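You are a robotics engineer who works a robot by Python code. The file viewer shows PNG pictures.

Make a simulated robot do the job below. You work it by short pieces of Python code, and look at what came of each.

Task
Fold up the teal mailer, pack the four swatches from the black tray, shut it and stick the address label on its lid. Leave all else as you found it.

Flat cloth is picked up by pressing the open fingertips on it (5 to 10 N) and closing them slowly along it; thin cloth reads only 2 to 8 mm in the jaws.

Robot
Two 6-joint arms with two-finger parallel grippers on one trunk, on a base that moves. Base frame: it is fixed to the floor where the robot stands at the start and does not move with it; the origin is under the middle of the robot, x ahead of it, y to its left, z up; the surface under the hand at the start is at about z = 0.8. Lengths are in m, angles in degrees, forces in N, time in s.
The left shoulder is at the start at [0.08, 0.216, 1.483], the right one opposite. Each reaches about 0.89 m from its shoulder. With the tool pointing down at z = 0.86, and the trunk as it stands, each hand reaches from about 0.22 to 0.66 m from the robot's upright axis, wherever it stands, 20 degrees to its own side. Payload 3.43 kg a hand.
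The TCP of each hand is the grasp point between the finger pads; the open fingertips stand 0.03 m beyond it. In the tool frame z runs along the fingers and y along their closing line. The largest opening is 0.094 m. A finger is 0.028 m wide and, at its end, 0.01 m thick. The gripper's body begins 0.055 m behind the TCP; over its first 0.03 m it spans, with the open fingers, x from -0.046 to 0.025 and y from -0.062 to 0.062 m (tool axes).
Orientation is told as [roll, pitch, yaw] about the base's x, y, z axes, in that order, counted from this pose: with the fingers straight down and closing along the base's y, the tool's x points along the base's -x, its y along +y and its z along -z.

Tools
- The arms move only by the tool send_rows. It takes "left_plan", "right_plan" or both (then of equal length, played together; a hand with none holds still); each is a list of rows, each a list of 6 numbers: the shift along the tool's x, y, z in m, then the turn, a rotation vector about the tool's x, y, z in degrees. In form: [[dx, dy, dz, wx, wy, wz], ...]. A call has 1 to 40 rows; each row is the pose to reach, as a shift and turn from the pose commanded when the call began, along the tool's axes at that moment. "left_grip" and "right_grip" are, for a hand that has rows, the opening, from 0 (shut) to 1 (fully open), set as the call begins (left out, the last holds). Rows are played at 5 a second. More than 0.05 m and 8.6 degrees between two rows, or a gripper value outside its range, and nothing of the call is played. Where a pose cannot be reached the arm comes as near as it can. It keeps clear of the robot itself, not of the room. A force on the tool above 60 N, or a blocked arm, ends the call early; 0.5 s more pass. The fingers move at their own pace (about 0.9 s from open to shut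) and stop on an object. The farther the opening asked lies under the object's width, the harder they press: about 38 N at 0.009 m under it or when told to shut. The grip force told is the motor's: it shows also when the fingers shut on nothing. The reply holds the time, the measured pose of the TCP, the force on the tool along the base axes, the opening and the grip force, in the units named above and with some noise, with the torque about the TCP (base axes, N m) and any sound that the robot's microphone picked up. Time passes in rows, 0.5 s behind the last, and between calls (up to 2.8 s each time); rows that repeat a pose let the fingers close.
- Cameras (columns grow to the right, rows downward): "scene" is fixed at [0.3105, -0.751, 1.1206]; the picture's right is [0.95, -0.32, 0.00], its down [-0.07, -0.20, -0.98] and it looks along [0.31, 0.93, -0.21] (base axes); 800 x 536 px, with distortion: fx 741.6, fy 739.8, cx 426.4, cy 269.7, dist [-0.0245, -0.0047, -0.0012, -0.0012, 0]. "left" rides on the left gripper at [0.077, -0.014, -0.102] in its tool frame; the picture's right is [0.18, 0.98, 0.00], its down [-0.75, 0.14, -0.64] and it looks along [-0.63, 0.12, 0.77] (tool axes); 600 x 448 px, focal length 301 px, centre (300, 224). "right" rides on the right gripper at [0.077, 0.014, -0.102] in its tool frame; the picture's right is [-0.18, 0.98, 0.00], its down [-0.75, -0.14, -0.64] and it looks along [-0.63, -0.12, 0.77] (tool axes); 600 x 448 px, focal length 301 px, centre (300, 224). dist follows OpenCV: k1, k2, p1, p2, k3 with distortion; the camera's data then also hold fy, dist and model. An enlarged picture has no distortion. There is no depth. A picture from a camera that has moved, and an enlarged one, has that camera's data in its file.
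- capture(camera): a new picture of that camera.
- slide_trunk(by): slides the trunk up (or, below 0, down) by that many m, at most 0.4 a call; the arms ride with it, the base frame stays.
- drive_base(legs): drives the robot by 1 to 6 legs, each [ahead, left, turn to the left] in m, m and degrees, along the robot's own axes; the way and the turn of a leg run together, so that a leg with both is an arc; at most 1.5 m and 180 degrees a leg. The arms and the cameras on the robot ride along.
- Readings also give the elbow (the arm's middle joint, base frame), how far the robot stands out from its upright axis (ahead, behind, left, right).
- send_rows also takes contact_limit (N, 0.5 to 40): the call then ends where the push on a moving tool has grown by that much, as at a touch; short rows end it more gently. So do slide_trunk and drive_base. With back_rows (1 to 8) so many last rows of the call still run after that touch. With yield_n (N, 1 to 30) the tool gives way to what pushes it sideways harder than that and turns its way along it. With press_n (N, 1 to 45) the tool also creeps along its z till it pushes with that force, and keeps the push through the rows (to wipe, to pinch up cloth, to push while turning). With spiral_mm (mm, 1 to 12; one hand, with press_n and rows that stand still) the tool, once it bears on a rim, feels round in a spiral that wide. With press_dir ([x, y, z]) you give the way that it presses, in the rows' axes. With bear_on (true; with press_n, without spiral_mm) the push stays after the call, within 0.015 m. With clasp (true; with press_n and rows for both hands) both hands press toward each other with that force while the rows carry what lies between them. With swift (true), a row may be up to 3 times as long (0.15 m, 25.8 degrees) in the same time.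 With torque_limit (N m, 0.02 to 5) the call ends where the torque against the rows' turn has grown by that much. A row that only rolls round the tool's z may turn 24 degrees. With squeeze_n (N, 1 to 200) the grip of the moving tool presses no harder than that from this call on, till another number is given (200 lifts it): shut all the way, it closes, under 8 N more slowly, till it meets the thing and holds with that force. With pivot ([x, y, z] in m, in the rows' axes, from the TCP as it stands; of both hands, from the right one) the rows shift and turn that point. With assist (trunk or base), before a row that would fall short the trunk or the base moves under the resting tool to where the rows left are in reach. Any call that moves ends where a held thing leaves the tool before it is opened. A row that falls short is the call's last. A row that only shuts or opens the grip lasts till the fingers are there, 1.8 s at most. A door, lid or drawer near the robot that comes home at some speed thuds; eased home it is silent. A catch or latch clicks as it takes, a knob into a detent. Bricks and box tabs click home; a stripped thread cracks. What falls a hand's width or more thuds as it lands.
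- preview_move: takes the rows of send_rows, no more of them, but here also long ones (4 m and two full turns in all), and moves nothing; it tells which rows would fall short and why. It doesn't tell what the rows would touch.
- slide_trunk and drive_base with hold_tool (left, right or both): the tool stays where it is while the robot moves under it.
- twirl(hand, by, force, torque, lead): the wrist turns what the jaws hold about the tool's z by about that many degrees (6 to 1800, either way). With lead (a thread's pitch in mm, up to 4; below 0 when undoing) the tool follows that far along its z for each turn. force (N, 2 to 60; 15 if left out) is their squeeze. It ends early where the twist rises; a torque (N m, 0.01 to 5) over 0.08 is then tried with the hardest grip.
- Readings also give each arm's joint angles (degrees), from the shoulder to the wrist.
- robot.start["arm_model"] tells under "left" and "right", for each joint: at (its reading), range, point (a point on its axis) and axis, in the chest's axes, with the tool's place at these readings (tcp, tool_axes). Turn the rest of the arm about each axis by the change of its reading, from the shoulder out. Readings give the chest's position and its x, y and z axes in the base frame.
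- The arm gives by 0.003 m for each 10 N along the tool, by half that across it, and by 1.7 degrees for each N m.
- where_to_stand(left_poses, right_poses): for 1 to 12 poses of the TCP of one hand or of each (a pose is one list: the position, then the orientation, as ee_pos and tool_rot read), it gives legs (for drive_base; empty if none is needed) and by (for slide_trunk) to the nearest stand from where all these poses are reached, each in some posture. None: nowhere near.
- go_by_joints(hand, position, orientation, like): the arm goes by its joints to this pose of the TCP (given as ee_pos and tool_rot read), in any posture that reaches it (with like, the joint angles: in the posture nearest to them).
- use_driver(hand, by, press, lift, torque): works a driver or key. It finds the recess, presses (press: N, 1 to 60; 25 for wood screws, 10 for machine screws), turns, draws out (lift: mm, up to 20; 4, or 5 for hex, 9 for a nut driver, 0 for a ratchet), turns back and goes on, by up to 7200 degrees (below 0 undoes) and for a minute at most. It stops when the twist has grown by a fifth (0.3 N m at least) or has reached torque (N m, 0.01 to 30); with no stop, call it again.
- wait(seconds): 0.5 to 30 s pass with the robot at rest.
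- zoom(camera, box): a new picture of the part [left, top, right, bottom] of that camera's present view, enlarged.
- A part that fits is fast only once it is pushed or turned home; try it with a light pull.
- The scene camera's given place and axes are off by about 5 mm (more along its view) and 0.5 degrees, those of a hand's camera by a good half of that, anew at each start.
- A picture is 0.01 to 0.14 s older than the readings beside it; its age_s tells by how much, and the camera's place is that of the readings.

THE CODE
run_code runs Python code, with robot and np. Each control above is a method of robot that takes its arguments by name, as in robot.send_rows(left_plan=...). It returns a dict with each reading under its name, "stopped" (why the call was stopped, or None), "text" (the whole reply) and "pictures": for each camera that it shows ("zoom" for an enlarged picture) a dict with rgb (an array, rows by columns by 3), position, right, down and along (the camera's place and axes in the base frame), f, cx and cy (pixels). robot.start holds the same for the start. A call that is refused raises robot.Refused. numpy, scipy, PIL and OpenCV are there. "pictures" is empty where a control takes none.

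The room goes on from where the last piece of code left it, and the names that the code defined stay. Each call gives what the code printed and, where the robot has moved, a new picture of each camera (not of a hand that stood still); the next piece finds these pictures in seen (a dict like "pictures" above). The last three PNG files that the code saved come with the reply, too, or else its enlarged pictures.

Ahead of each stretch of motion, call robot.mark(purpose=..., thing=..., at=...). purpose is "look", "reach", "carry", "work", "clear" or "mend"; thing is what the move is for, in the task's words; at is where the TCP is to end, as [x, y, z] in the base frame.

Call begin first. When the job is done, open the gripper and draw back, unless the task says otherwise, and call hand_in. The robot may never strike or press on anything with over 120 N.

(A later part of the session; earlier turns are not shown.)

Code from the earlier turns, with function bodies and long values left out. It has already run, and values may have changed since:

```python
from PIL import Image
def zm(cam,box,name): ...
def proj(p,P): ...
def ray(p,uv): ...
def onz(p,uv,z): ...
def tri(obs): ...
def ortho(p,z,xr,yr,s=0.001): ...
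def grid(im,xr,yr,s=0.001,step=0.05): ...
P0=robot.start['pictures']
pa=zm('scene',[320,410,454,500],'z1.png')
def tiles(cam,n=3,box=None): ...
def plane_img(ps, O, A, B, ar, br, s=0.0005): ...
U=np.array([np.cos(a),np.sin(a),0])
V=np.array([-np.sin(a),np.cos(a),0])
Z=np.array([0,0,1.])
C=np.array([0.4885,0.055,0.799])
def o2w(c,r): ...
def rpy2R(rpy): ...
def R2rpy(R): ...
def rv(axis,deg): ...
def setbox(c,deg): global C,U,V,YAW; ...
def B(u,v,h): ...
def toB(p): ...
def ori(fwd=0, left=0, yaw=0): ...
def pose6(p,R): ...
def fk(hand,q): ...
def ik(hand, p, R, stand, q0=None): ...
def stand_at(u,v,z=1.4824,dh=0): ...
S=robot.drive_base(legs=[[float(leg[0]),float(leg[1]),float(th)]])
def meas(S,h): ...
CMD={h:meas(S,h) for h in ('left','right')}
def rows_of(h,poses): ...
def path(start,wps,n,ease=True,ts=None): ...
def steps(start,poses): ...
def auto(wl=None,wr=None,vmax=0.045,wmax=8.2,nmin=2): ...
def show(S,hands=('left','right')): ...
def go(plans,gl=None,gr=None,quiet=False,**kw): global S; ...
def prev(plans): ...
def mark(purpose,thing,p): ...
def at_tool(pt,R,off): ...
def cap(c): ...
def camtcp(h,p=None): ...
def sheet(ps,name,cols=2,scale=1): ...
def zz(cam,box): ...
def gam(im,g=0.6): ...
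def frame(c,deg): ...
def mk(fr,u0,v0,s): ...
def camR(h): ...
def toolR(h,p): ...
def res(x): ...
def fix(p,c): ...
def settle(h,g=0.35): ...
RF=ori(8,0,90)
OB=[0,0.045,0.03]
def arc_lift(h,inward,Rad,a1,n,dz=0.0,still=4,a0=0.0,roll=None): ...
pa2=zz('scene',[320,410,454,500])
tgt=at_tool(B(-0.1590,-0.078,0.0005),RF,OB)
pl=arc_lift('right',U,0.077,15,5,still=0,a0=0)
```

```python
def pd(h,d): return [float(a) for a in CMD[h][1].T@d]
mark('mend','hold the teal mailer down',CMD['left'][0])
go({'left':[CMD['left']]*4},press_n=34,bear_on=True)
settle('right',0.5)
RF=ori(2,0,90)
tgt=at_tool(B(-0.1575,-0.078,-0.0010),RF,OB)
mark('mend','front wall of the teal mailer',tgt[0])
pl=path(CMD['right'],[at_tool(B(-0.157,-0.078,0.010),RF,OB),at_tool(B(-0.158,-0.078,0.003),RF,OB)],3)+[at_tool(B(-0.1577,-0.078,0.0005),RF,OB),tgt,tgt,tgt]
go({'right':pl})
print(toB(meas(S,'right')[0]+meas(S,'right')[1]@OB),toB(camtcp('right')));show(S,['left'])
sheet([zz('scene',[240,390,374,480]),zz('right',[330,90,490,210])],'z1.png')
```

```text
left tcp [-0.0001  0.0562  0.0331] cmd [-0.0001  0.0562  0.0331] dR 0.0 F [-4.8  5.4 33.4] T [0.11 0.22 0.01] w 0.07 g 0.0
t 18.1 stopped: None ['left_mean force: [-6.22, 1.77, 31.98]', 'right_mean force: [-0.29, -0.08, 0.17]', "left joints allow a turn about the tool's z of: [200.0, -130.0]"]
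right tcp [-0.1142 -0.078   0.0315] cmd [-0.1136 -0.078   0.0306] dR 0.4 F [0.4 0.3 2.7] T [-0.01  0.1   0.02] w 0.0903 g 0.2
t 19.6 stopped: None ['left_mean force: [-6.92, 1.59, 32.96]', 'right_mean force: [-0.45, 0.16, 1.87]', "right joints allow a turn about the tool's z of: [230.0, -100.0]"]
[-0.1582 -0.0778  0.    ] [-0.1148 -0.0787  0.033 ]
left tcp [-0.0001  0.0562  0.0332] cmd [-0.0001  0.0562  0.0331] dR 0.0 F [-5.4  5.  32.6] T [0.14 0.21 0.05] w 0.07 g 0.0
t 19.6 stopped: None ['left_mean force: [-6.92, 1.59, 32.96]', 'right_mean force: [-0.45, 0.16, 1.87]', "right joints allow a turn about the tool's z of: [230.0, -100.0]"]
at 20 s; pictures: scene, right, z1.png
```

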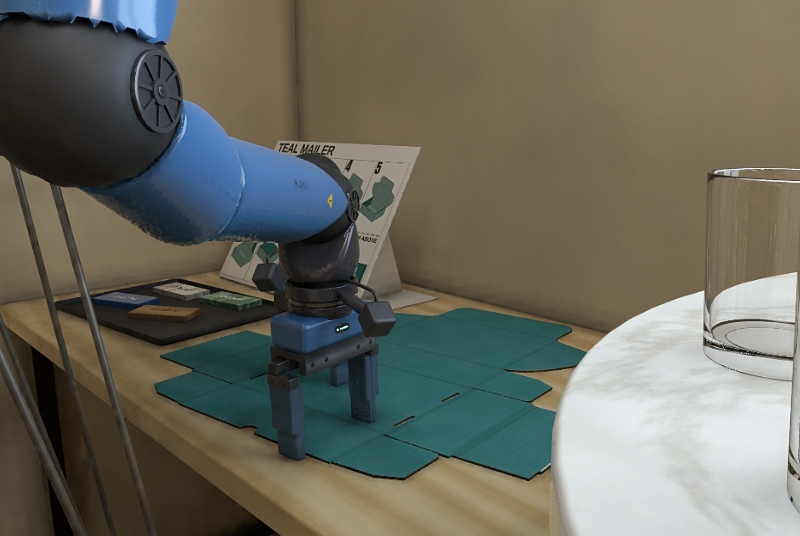

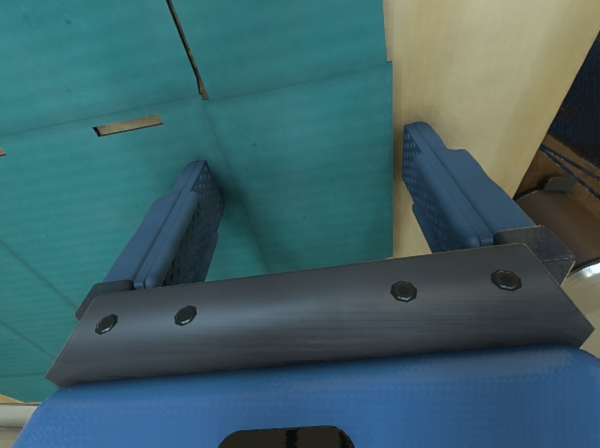

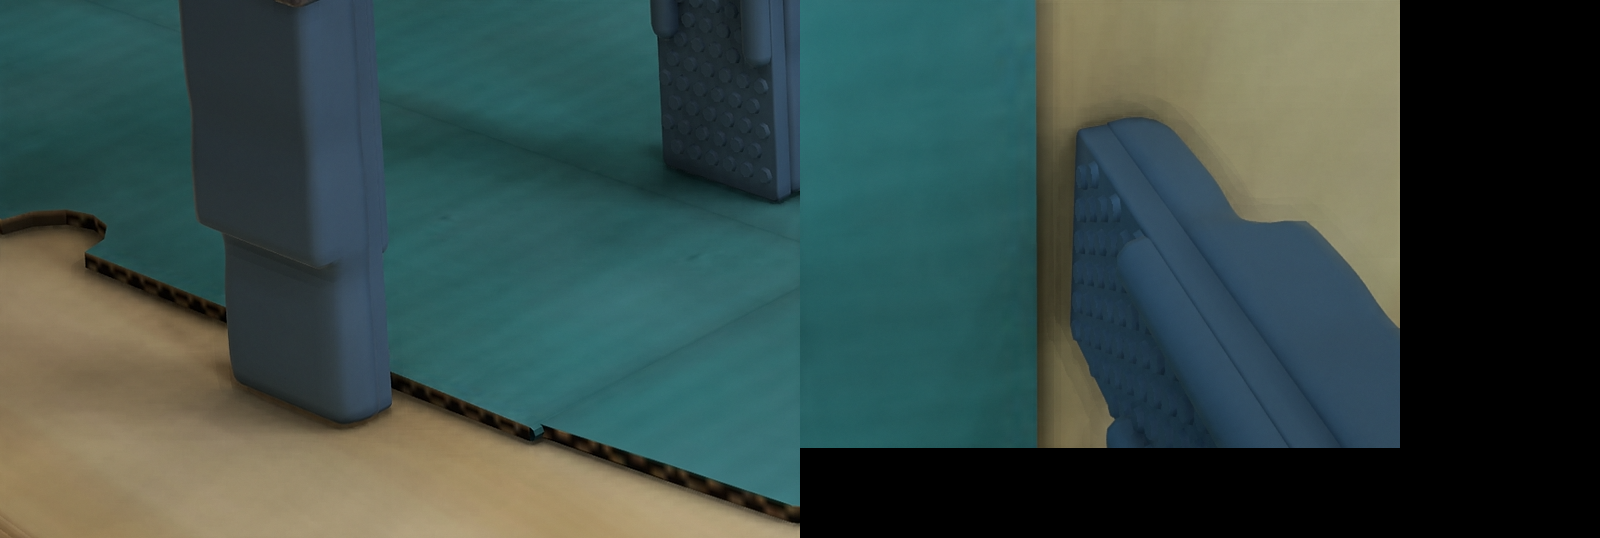

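```python
RF=ori(3.5,0,90)
pb0=toB(CMD['right'][0]+CMD['right'][1]@OB);print(pb0)
tgt=at_tool(B(pb0[0]+0.0075,-0.078,pb0[2]+0.0004),RF,OB)
mark('work','fold up the front wall of the teal mailer',tgt[0])
go({'right':path(CMD['right'],[tgt],4)+[tgt,tgt]})
print(toB(meas(S,'right')[0]+meas(S,'right')[1]@OB),toB(camtcp('right')));show(S,['left'])
sheet([zz('scene',[240,390,374,480]),zz('right',[330,90,490,210])],'z1.png')
```

```text
[-0.1575 -0.078  -0.001 ]
right tcp [-0.1113 -0.0764  0.0318] cmd [-0.1069 -0.078   0.0321] dR 0.9 F [-5.9  2.1  3.1] T [ 0.11  0.32 -0.02] w 0.0908 g 2.4
t 20.9 stopped: None ['left_mean force: [-4.89, 2.08, 33.31]', 'right_mean force: [-5.84, -1.85, 1.83]', "right joints allow a turn about the tool's z of: [230.0, -100.0]"]
[-0.1549 -0.0763 -0.0002] [-0.1112 -0.0779  0.0322]
left tcp [-0.0002  0.0561  0.0332] cmd [-0.0001  0.0562  0.0331] dR 0.1 F [-2.7  5.  33.8] T [0.18 0.23 0.04] w 0.07 g 0.0
t 20.9 stopped: None ['left_mean force: [-4.89, 2.08, 33.31]', 'right_mean force: [-5.84, -1.85, 1.83]', "right joints allow a turn about the tool's z of: [230.0, -100.0]"]
at 21 s; pictures: scene, right, z1.png
```

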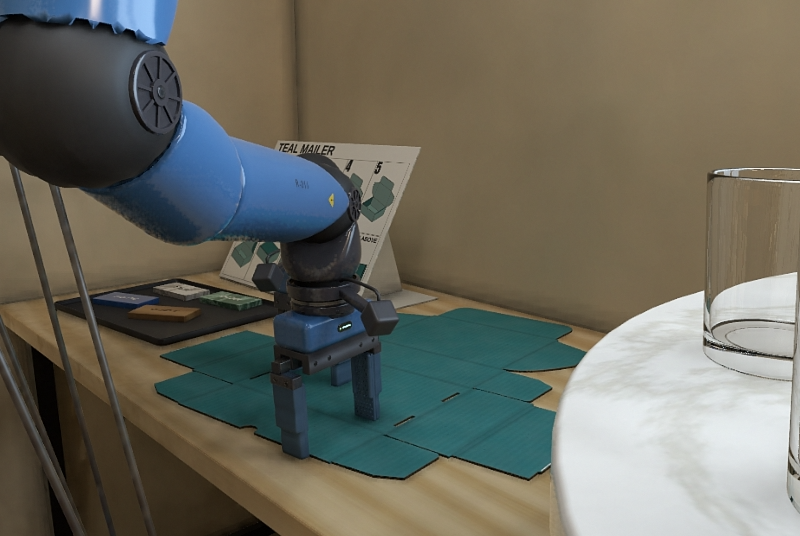

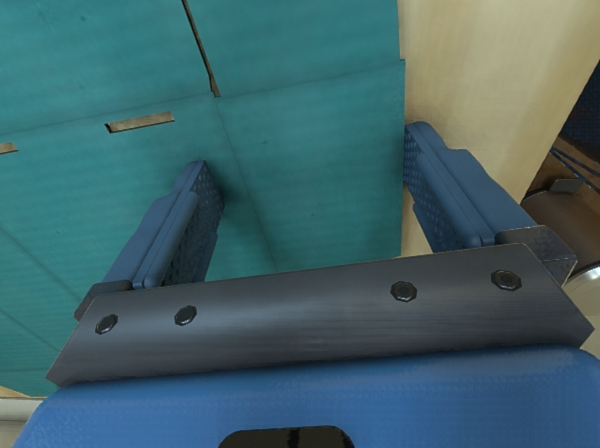

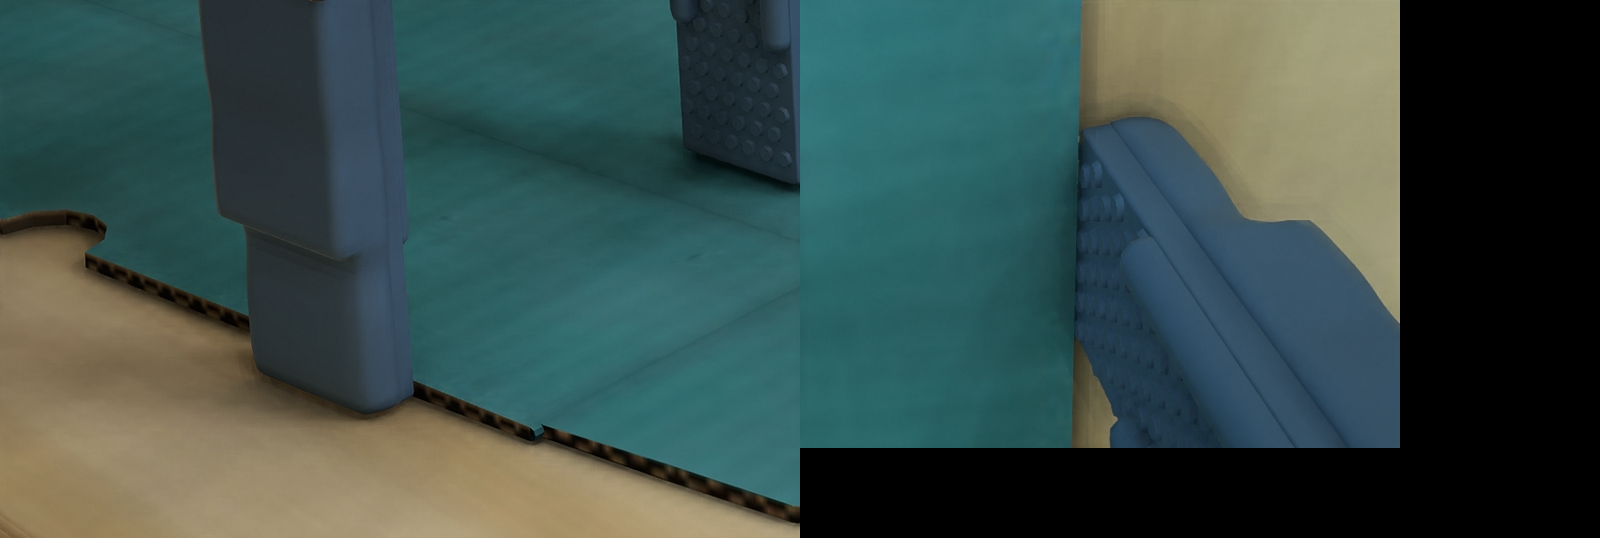

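```python
p0,Rr=CMD['right']
pl=[(p0+U*0.002,Rr),(p0+U*0.0035,Rr),(p0+U*0.0037+Z*0.001,Rr),(p0+U*0.0038+Z*0.0033,Rr)];pl+=[pl[-1]]*2
go({'right':pl})
print(toB(meas(S,'right')[0]+meas(S,'right')[1]@OB),toB(camtcp('right')));show(S,['left'])
sheet([zz('scene',[240,390,374,480]),zz('right',[330,90,490,210])],'z1.png')
```

```text
right tcp [-0.1069 -0.0787  0.0336] cmd [-0.1031 -0.078   0.0354] dR 1.2 F [-9.  -0.7  0.2] T [-0.02  0.26  0.13] w 0.0911 g 4.2
t 22.2 stopped: None ['left_mean force: [-3.71, 3.09, 32.87]', 'right_mean force: [-6.61, -6.19, -0.47]', "right joints allow a turn about the tool's z of: [240.0, -100.0]"]
[-0.1506 -0.0791  0.0017] [-0.1083 -0.0805  0.035 ]
left tcp [0.0004 0.0577 0.033 ] cmd [-0.0001  0.0562  0.0331] dR 0.3 F [-1.1  4.2 32.6] T [0.17 0.24 0.25] w 0.07 g 0.1
t 22.2 stopped: None ['left_mean force: [-3.71, 3.09, 32.87]', 'right_mean force: [-6.61, -6.19, -0.47]', "right joints allow a turn about the tool's z of: [240.0, -100.0]"]
at 22 s; pictures: scene, right, z1.png
```

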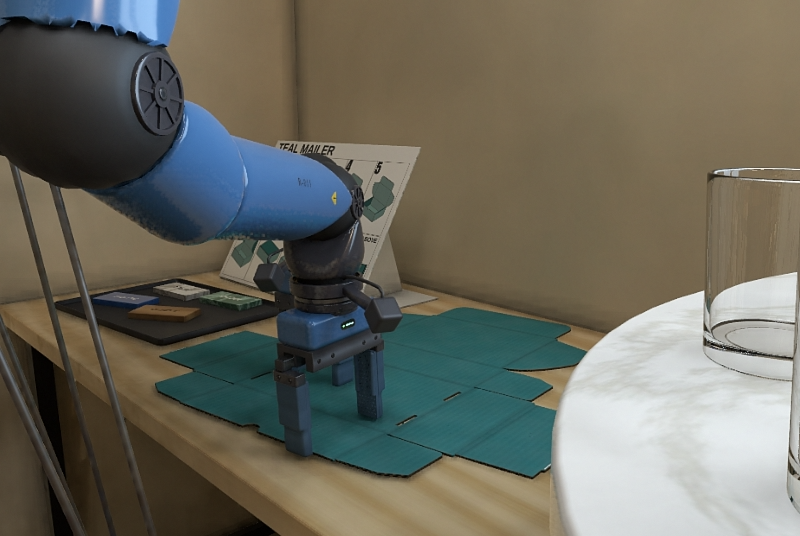

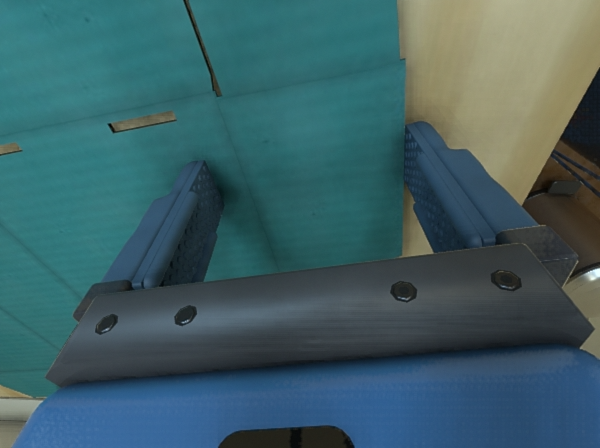

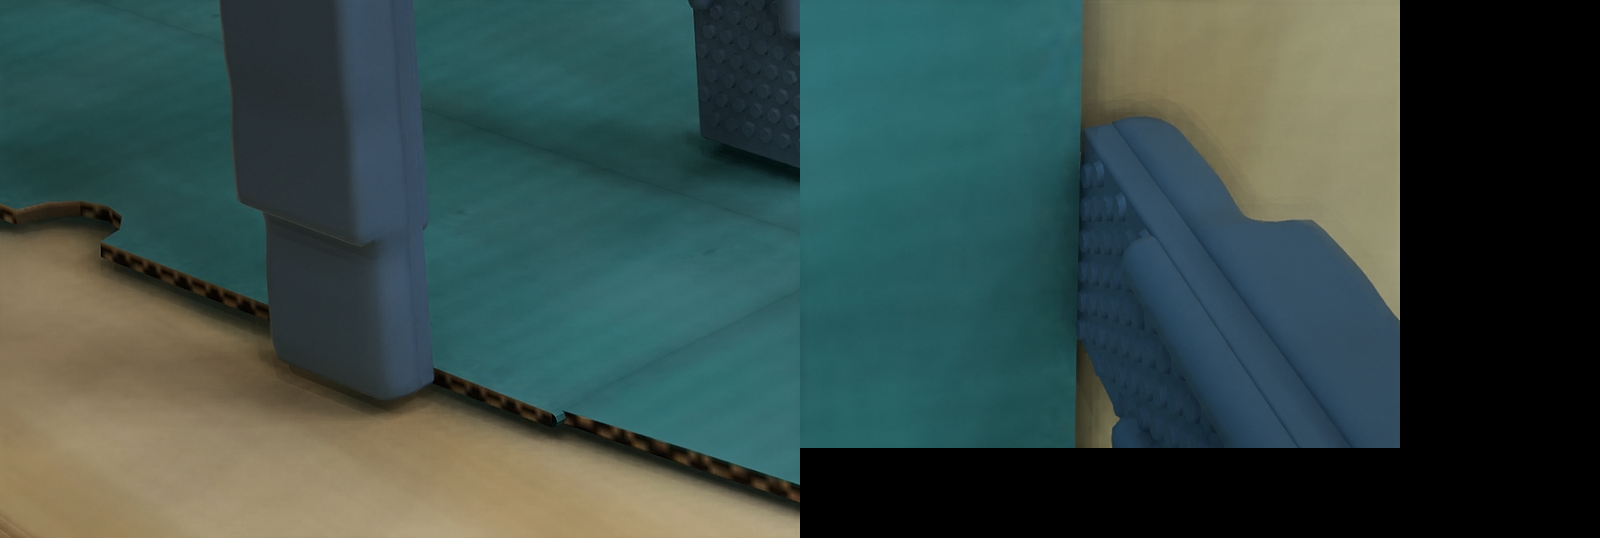

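```python
pl=arc_lift('right',U,0.077,20,6,still=0,a0=1.5);pl+=[pl[-1]]*2
go({'right':pl})
print(toB(meas(S,'right')[0]+meas(S,'right')[1]@OB),toB(camtcp('right')));show(S,['left'])
sheet([zz('scene',[240,370,374,460]),zz('right',[330,90,490,210])],'z1.png')
```

```text
right tcp [-0.0996 -0.0791  0.0584] cmd [-0.0985 -0.078   0.0597] dR 0.4 F [-0.4  0.6 -0.4] T [ 0.03 -0.04  0.02] w 0.09 g 0.1
t 24.7 stopped: None ['left_mean force: [-4.58, 1.44, 34.24]', 'right_mean force: [0.01, 0.17, -0.03]', "right joints allow a turn about the tool's z of: [240.0, -100.0]"]
[-0.1428 -0.079   0.0259] [-0.0998 -0.0791  0.0599]
left tcp [0.0007 0.0576 0.0329] cmd [-0.0001  0.0562  0.0331] dR 0.3 F [-2.8  3.3 33.8] T [0.18 0.24 0.25] w 0.07 g 0.2
t 24.7 stopped: None ['left_mean force: [-4.58, 1.44, 34.24]', 'right_mean force: [0.01, 0.17, -0.03]', "right joints allow a turn about the tool's z of: [240.0, -100.0]"]
at 25 s; pictures: scene, right, z1.png
```

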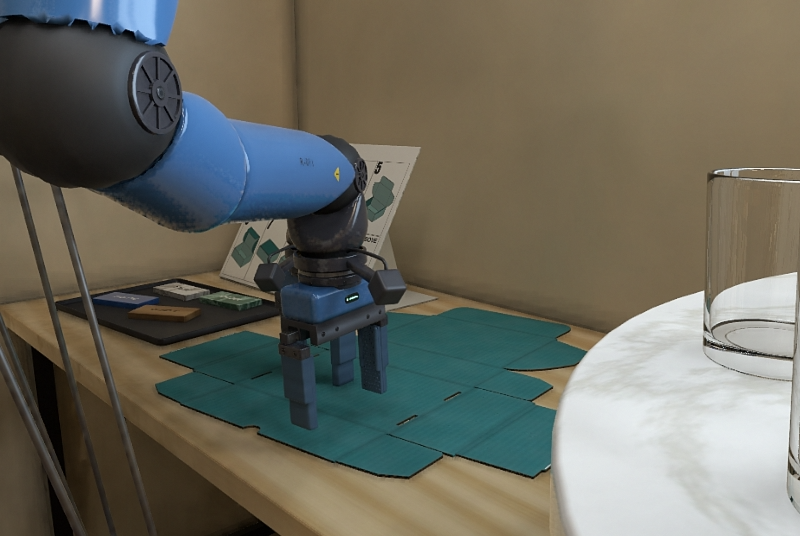

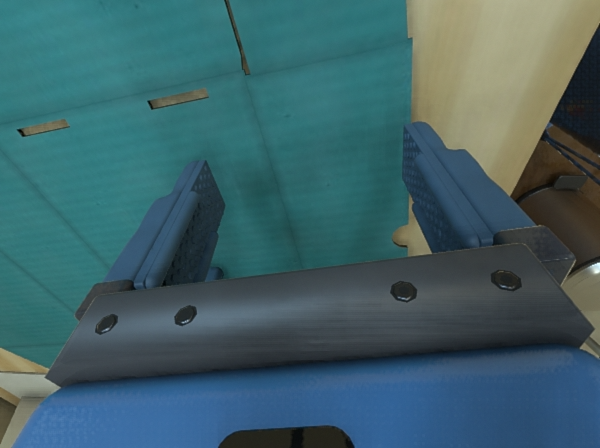

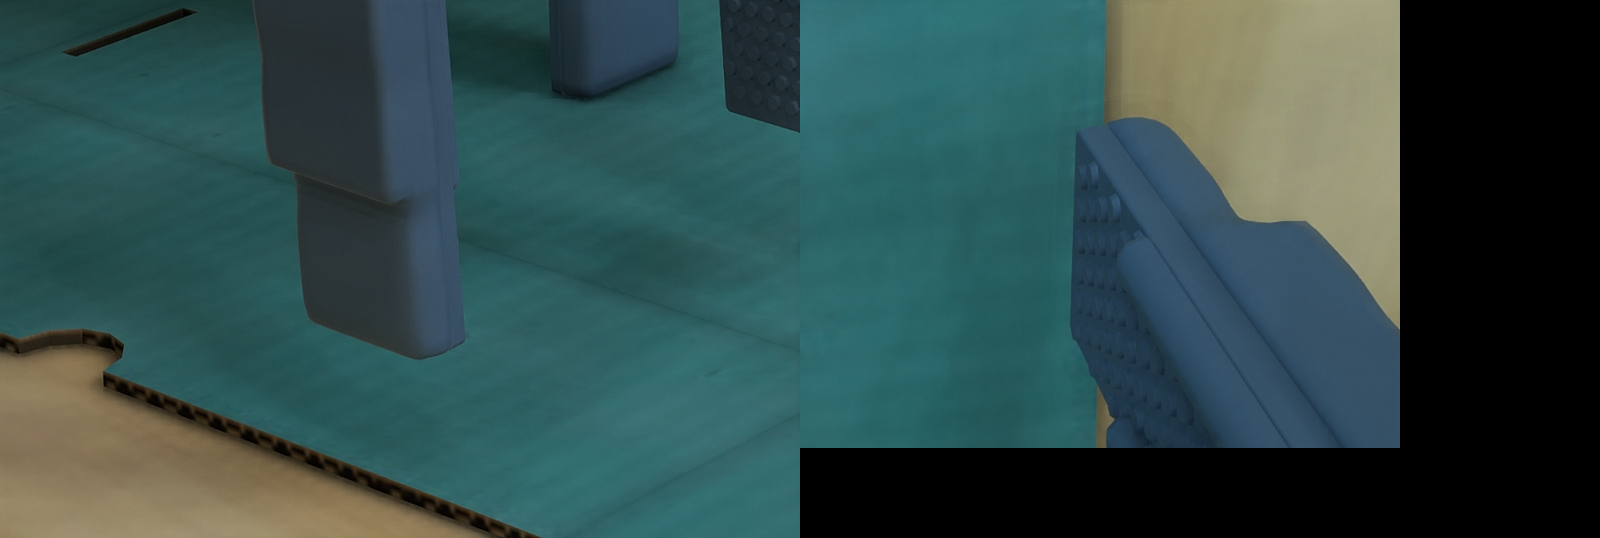

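```python
def omap(cam,ar,br,s=0.0004,h=0.0034,name=None,n=2,g=0.8,step=0.02):
    box=[0,0,600,300] if cam!='scene' else [100,200,640,520]
    ps=[fix(p,cam) for p in tiles(cam,n,box)]
    im=grid(gam(plane_img(ps,C+h*Z,U,V,ar,br,s),g),ar,br,s,step)
    Image.fromarray(im).save(name or 'o_%s.png'%cam)
omap('right',(-0.2,0.2),(-0.2,0.1));omap('left',(-0.12,0.2),(-0.2,0.3))
```

```text
at 25 s; pictures: o_right.png, o_left.png
```

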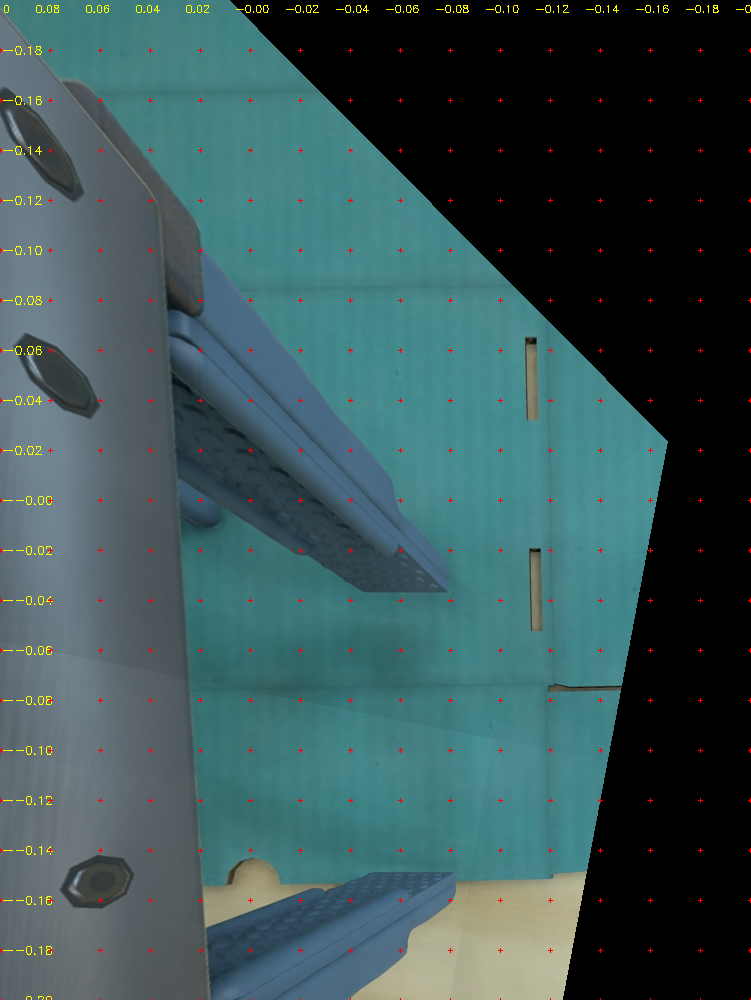

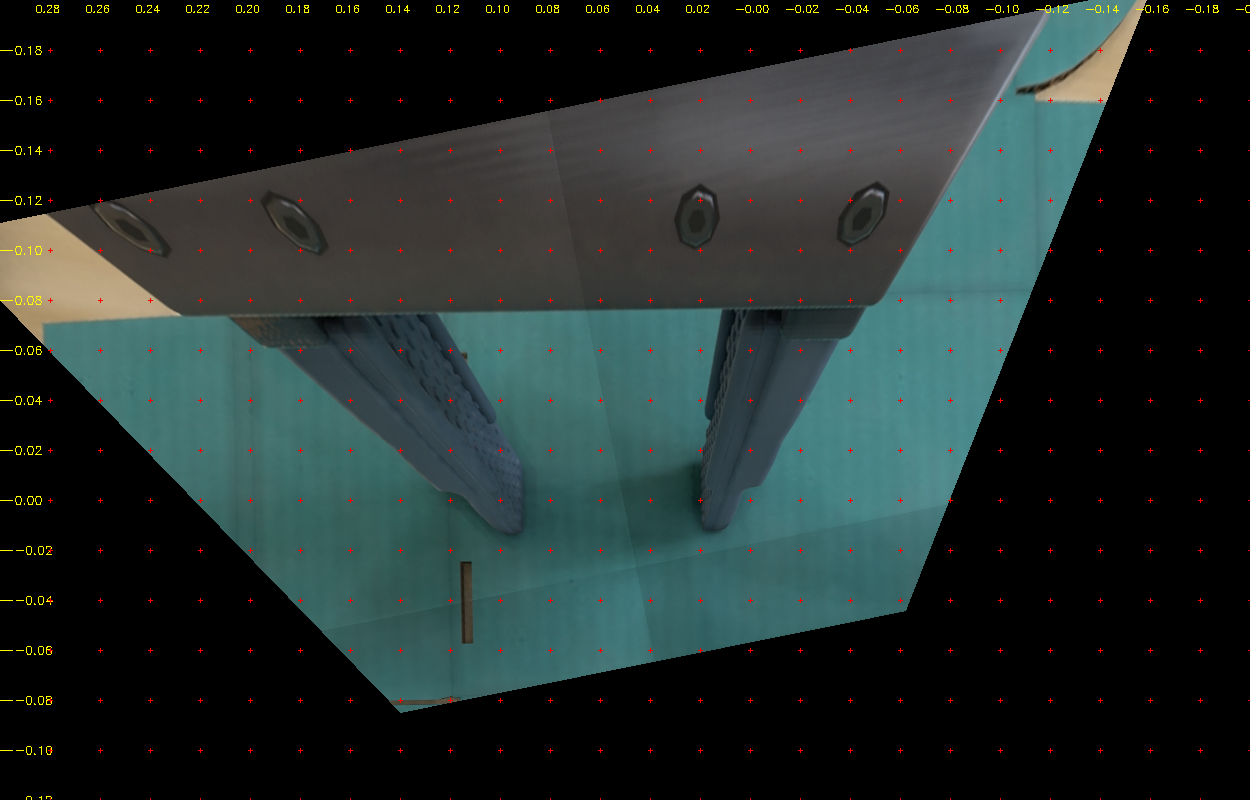

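```python
setbox(B(0.0037,0.0006,0),YAW+1.2)
settle('right',0.5)
RF=ori(3.5,0,90);vv=-0.062
def PB(u,h,R=None): return at_tool(B(u,vv,h),RF if R is None else R,OB)
def meanF(h):
    for l in S['text'].split('\n'):
        if l.startswith(h+'_mean force'):
            f=np.array(eval(l.split(':')[1]));return np.array([f@U,f@V,f[2]]).round(2)
    f=np.array(S[h+'_force']);return np.array([f@U,f@V,f[2]]).round(2)
mark('mend','front wall of the teal mailer',PB(-0.15,0.004)[0])
pl=path(CMD['right'],[PB(-0.158,0.012),PB(-0.159,0.002)],4)+[PB(-0.157,-0.0005),PB(-0.154,-0.002),PB(-0.152,-0.004),PB(-0.1495,-0.004),PB(-0.1495,0.0),PB(-0.1495,0.004)]
pl+=[pl[-1]]*2
go({'right':pl},quiet=True)
ims=[]
def rep():
    p,R=meas(S,'right');print(toB(p+R@OB),meanF('right'),S['right_grasp_force'],S['time_s'])
    c=proj(fix(P0['scene'],'scene'),p+R@OB)[0];ims.append(zz('scene',[c[0]-60,c[1]-45,c[0]+74,c[1]+45]))
rep()
mark('work','fold up the front wall of the teal mailer',PB(-0.148,0.012)[0])
for a in (6,9.5):
    if meanF('right')[0]>-3: break
    tg=PB(-0.1495+0.077*(1-np.cos(np.radians(a))),0.077*np.sin(np.radians(a)))
    go({'right':[tg]*3},quiet=True);rep()
sheet(ims,'z1.png')
```

```text
[-0.1551 -0.0635  0.0043] [-9.5   0.17 -0.42] 4.6 27.2
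[-0.154  -0.0628  0.007 ] [-10.46  -1.45  -0.95] 5.4 27.9
[-0.1544 -0.0649  0.0111] [-8.74 -1.45 -0.67] 4.8 28.6
at 29 s; pictures: scene, right, z1.png
```

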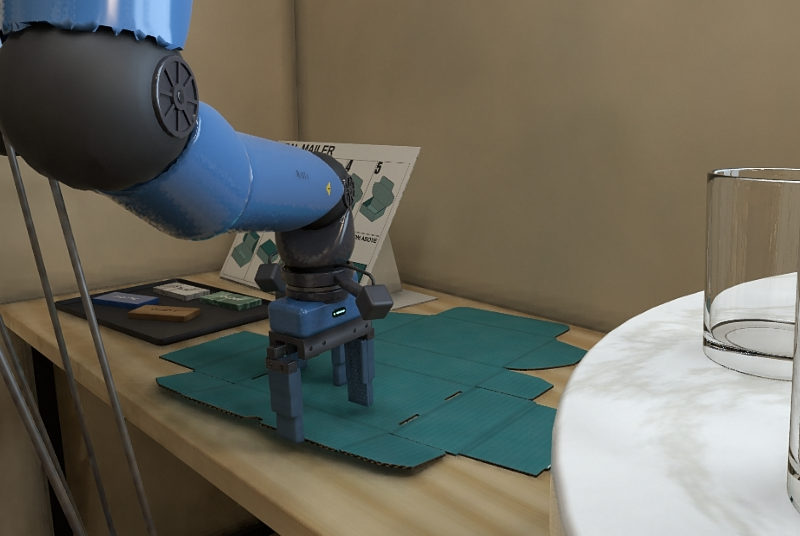

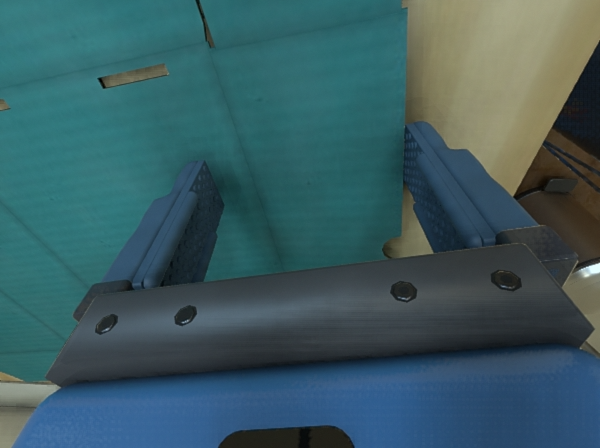

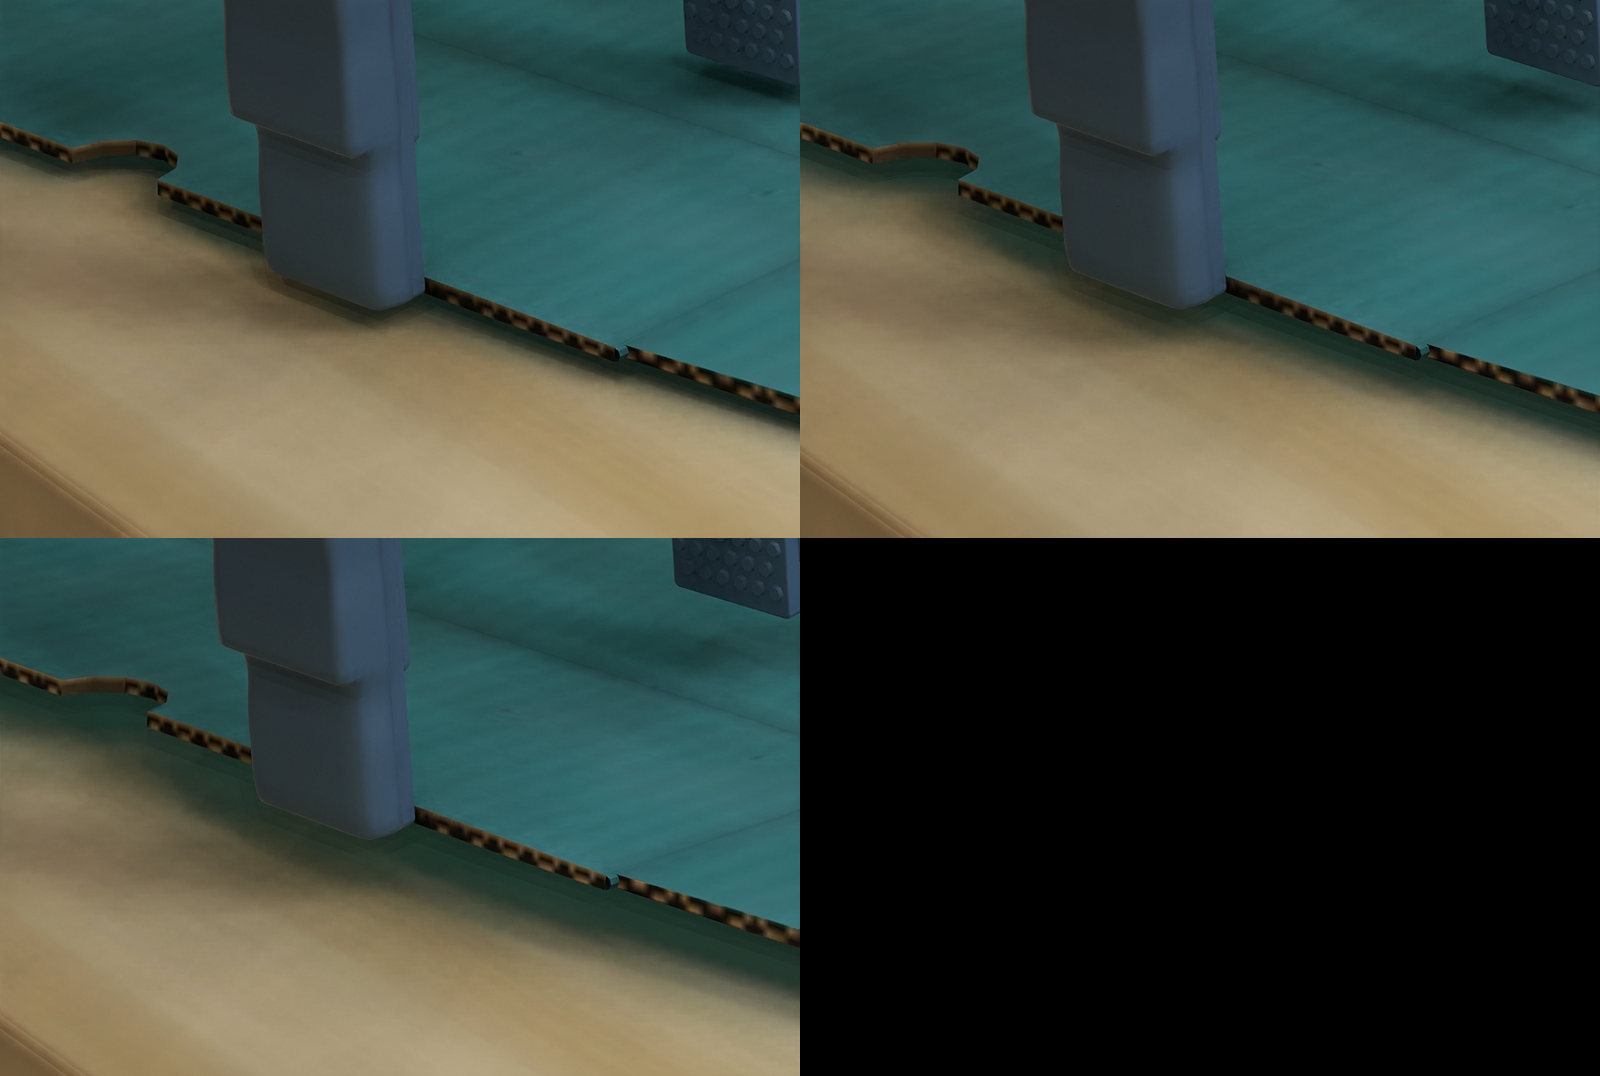

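```python
ims=[];aprev=9.5
for a in (14,20,27,35):
    if meanF('right')[0]>-3: break
    pl=[PB(-0.1495+0.077*(1-np.cos(np.radians(b))),0.077*np.sin(np.radians(b))) for b in ((a+aprev)/2,a,a,a)];aprev=a
    go({'right':pl},quiet=True);rep()
sheet(ims,'z1.png')
```

```text
[-0.1527 -0.0628  0.0165] [-10.2   -1.08  -1.85] 5.0 29.5
[-0.1441 -0.0635  0.0252] [ 0.17 -0.34 -0.14] 0.1 30.6
at 31 s; pictures: scene, right, z1.png
```

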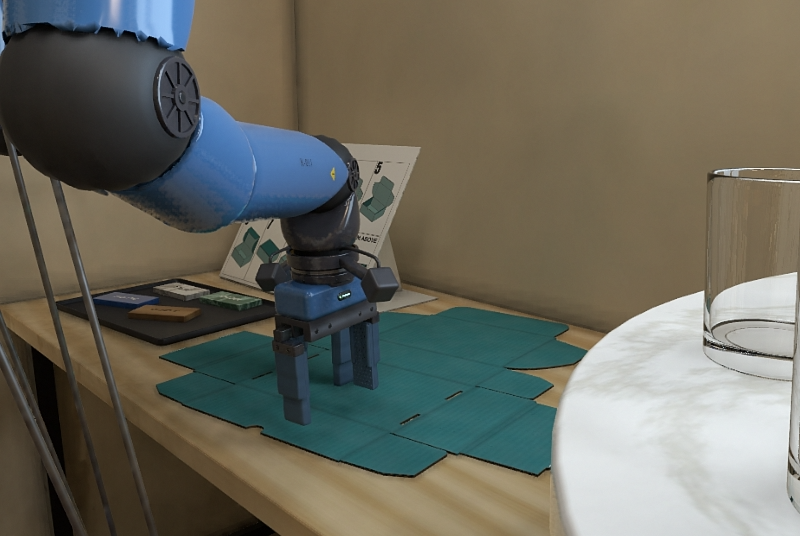

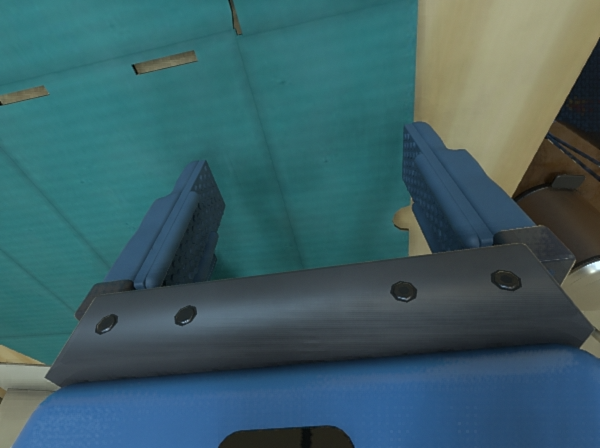

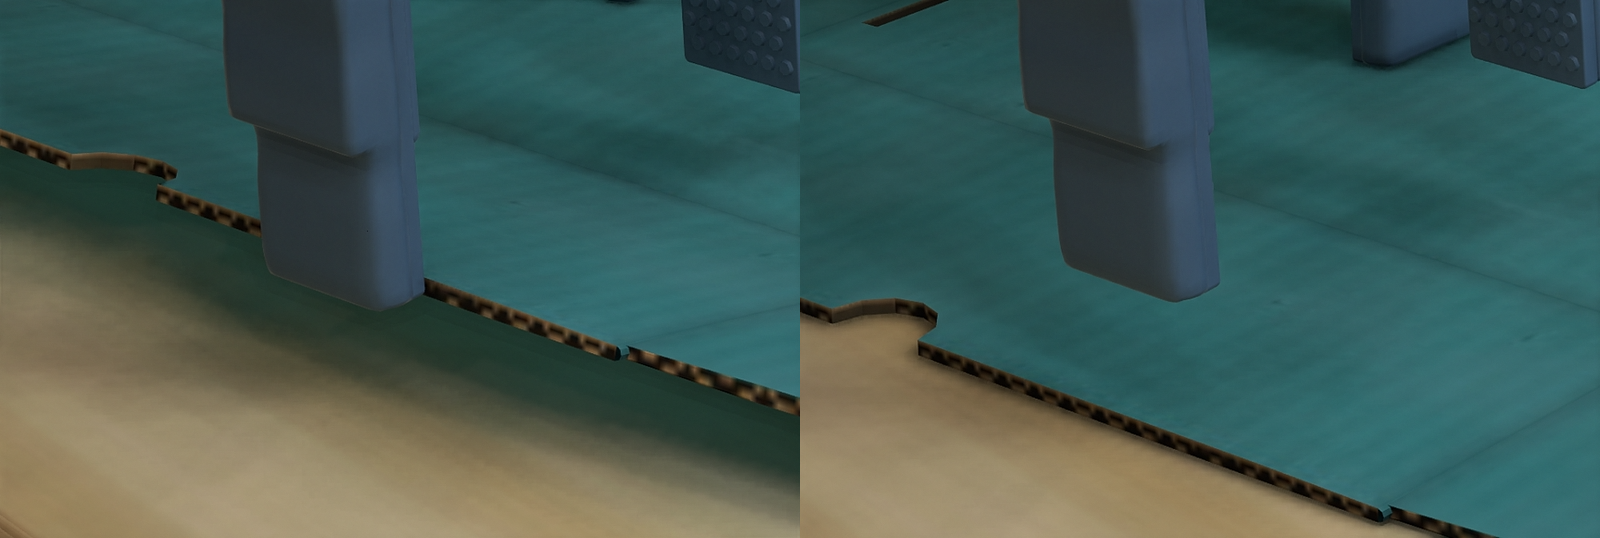

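```python
omap('right',(-0.2,0.12),(-0.2,0.1));omap('left',(-0.12,0.2),(-0.2,0.3))
```

```text
at 31 s; pictures: o_right.png, o_left.png
```

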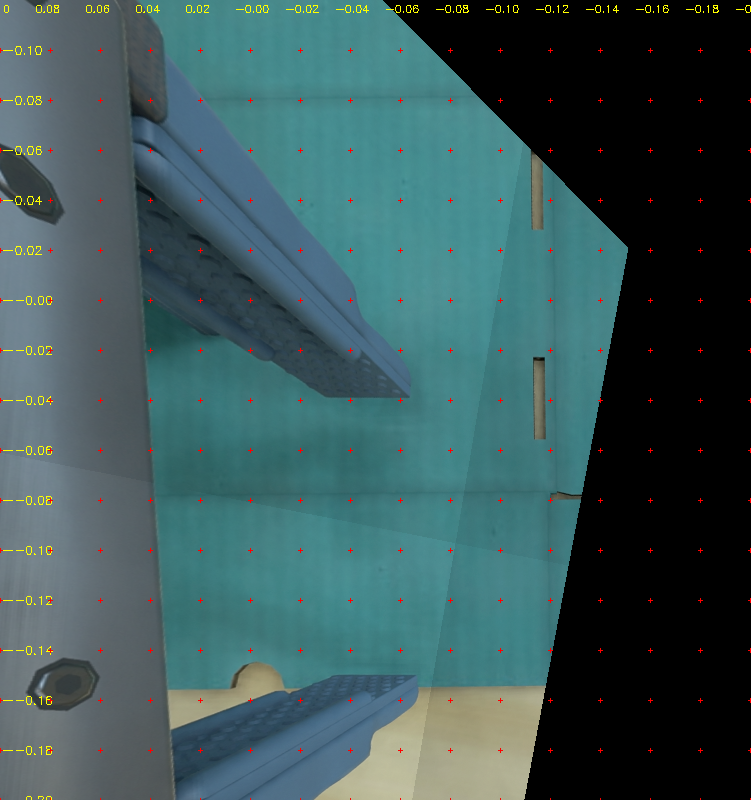

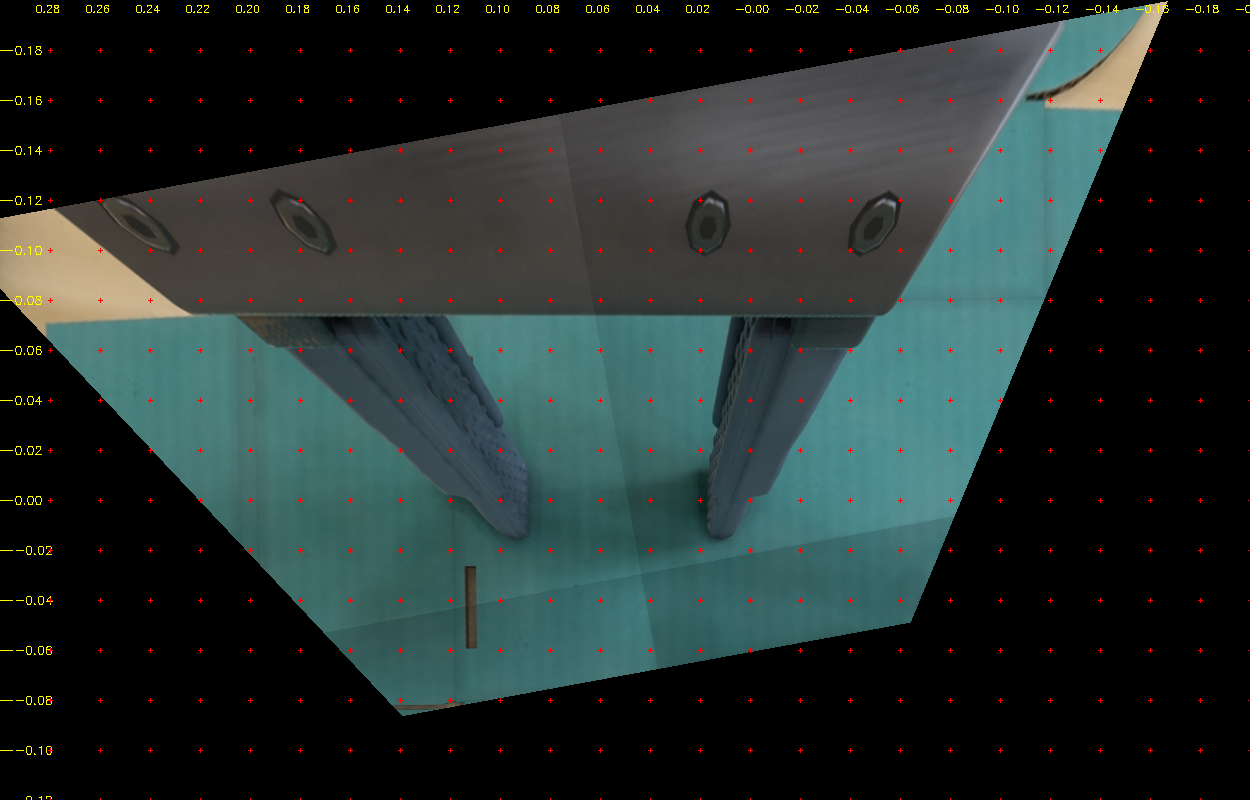

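```python
setbox(B(0.001,-0.0013,0),YAW+0.8)
settle('right',0.5)
class Scoop:
    def __init__(s,hand,E,n,e,Rb,w=0.09):
        s.h=hand;s.E=np.array(E);s.n=np.array(n);s.e=np.array(e);s.Rb=Rb
        s.off=np.array([-0.014*np.sign(Rb[:,0]@e),-w/2*np.sign(Rb[:,1]@n),0.03])
    def R(s,t,rho=0,psi=0):
        return rv(np.cross(s.e,-s.n),psi)@rv(np.cross(Z,-s.n),t)@rv(np.cross(Z,s.e),rho)@s.Rb
    def P(s,d,h,t=3.5,rho=0,psi=0,along=0):
        return at_tool(s.E+s.n*d+Z*h+s.e*(along-0.014),s.R(t,rho,psi),s.off)
    def rep(s,zoom=True):
        p,R=meas(S,s.h);c=p+R@s.off;d=c-s.E
        print('corner in %.4f along %.4f h %.4f'%(d@s.n,d@s.e+0.014,d[2]),'F',meanF(s.h),'g',S[s.h+'_grasp_force'],'t',S['time_s'],S['stopped'])
        if zoom:
            c=proj(fix(P0['scene'],'scene'),c)[0];ims.append(zz('scene',[c[0]-60,c[1]-45,c[0]+74,c[1]+45]))
sf=Scoop('right',B(-0.156,-0.062,0),U,-V,ori(0,0,90));print(sf.off)
mark('mend','front wall of the teal mailer',sf.P(0.007,0.012,4,11)[0])
pl=path(CMD['right'],[sf.P(-0.002,0.012),sf.P(-0.003,0.002)],4)
pl+=[sf.P(-0.001,-0.0005),sf.P(0.002,-0.002),sf.P(0.004,-0.004),sf.P(0.0065,-0.004),sf.P(0.0065,0.0),sf.P(0.0066,0.005,psi=1.5),sf.P(0.0068,0.009,psi=3),
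     sf.P(0.007,0.010,4,4,3),sf.P(0.007,0.011,4,8,3),sf.P(0.0072,0.012,4,12,3),sf.P(0.0072,0.012,5,12,0.5),sf.P(0.007,0.012,6,12,-1.5)]
pl+=[pl[-1]]*2
ims=[]
go({'right':pl},quiet=True);sf.rep();ims.append(zz('right',[330,90,490,210]));sheet(ims,'z1.png')
```

```text
[-0.014  0.045  0.03 ]
corner in -0.0004 along -0.0009 h 0.0112 F [-9.58 -0.52  0.24] g 4.6 t 34.2 None
at 34 s; pictures: scene, right, z1.png
```

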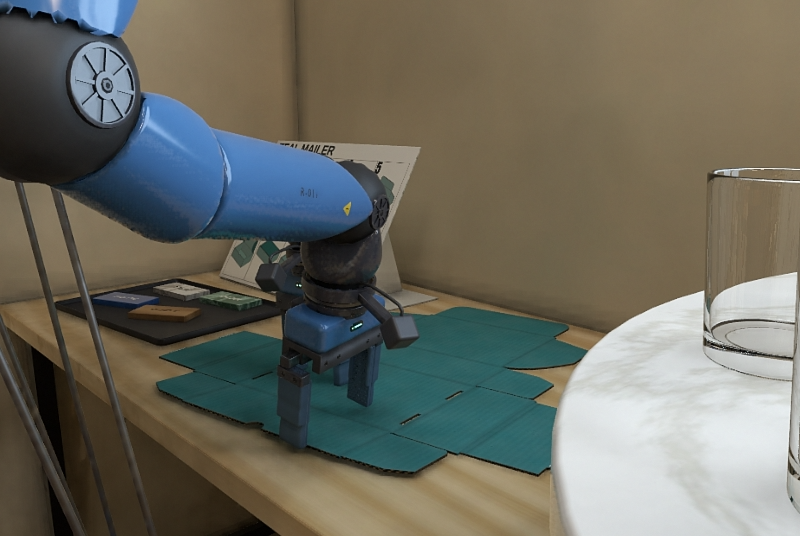

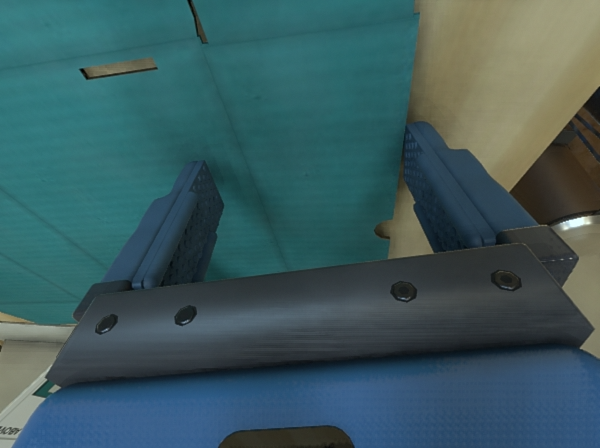

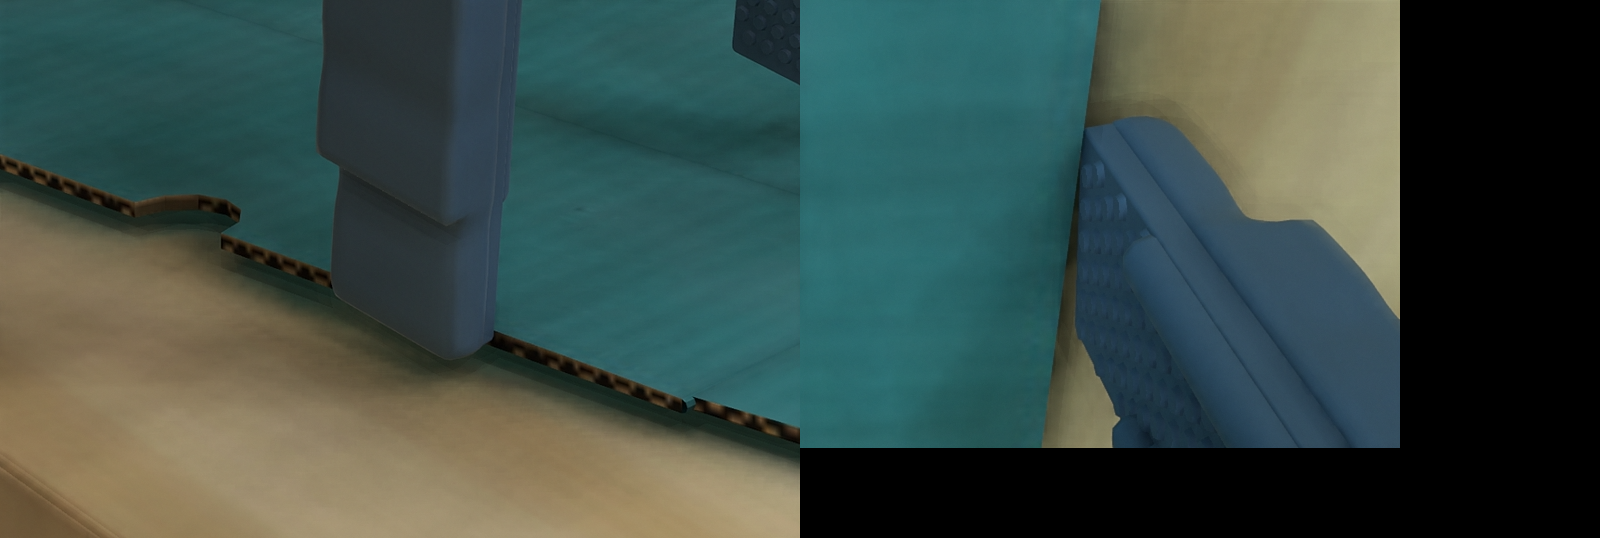

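```python
p=zz('scene',[280,425,330,459]);q=zz('right',[385,110,445,155])
sheet([gam(p['rgb'],0.55),gam(q['rgb'],0.55)],'z1.png')
print(S['text']);print(R2rpy(CMD['right'][1]))
```

```text
time_s: 34.2
left_ee_pos: [0.461, 0.1028, 0.8335]
left_tool_rot: [0.1, -0.3, 34.5]
left_force: [-0.6, 0.8, 34.8]
left_mean force: [0.27, 2.08, 33.96]
left_still pressing with: 34
left_wrist_torque: [0.08, 0.24, 0.51]
left_gripper_width: 0.07
left_grasp_force: 0.0
left_joint angles: [-34.3, 6.3, 0.0, 74.0, -0.1, -80.2, 35.0]
left_elbow: [0.1563, 0.1079, 1.1311]
right_ee_pos: [0.4398, -0.0623, 0.8415]
right_tool_rot: [-5.1, -11.8, 127.9]
right_force: [-6.8, -5.8, -0.2]
right_mean force: [-7.5, -5.99, 0.24]
right_wrist_torque: [-0.21, 0.27, -0.06]
right_gripper_width: 0.0911
right_grasp_force: 4.6
right_joint angles: [-13.5, -22.7, 0.0, 102.3, 11.3, -73.1, -82.8]
right_elbow: [0.2484, -0.3282, 1.1324]
right joints allow a turn about the tool's z of: [250.0, -90.0]
trunk travel left (down, up): [-0.814, 0.026]
robot x, y, heading: [0.1355, -0.1125, 33.9]
stands out: [0.447, 0.399, 0.383, 0.37]
chest position: [0.129, -0.12, 1.4829]
chest axes: [[0.8318, 0.555, 0.0034], [-0.555, 0.8318, -0.0001], [-0.0029, -0.0018, 1.0]]
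[ -6.133  -11.9333 128.295 ]
at 34 s; pictures: z1.png
```

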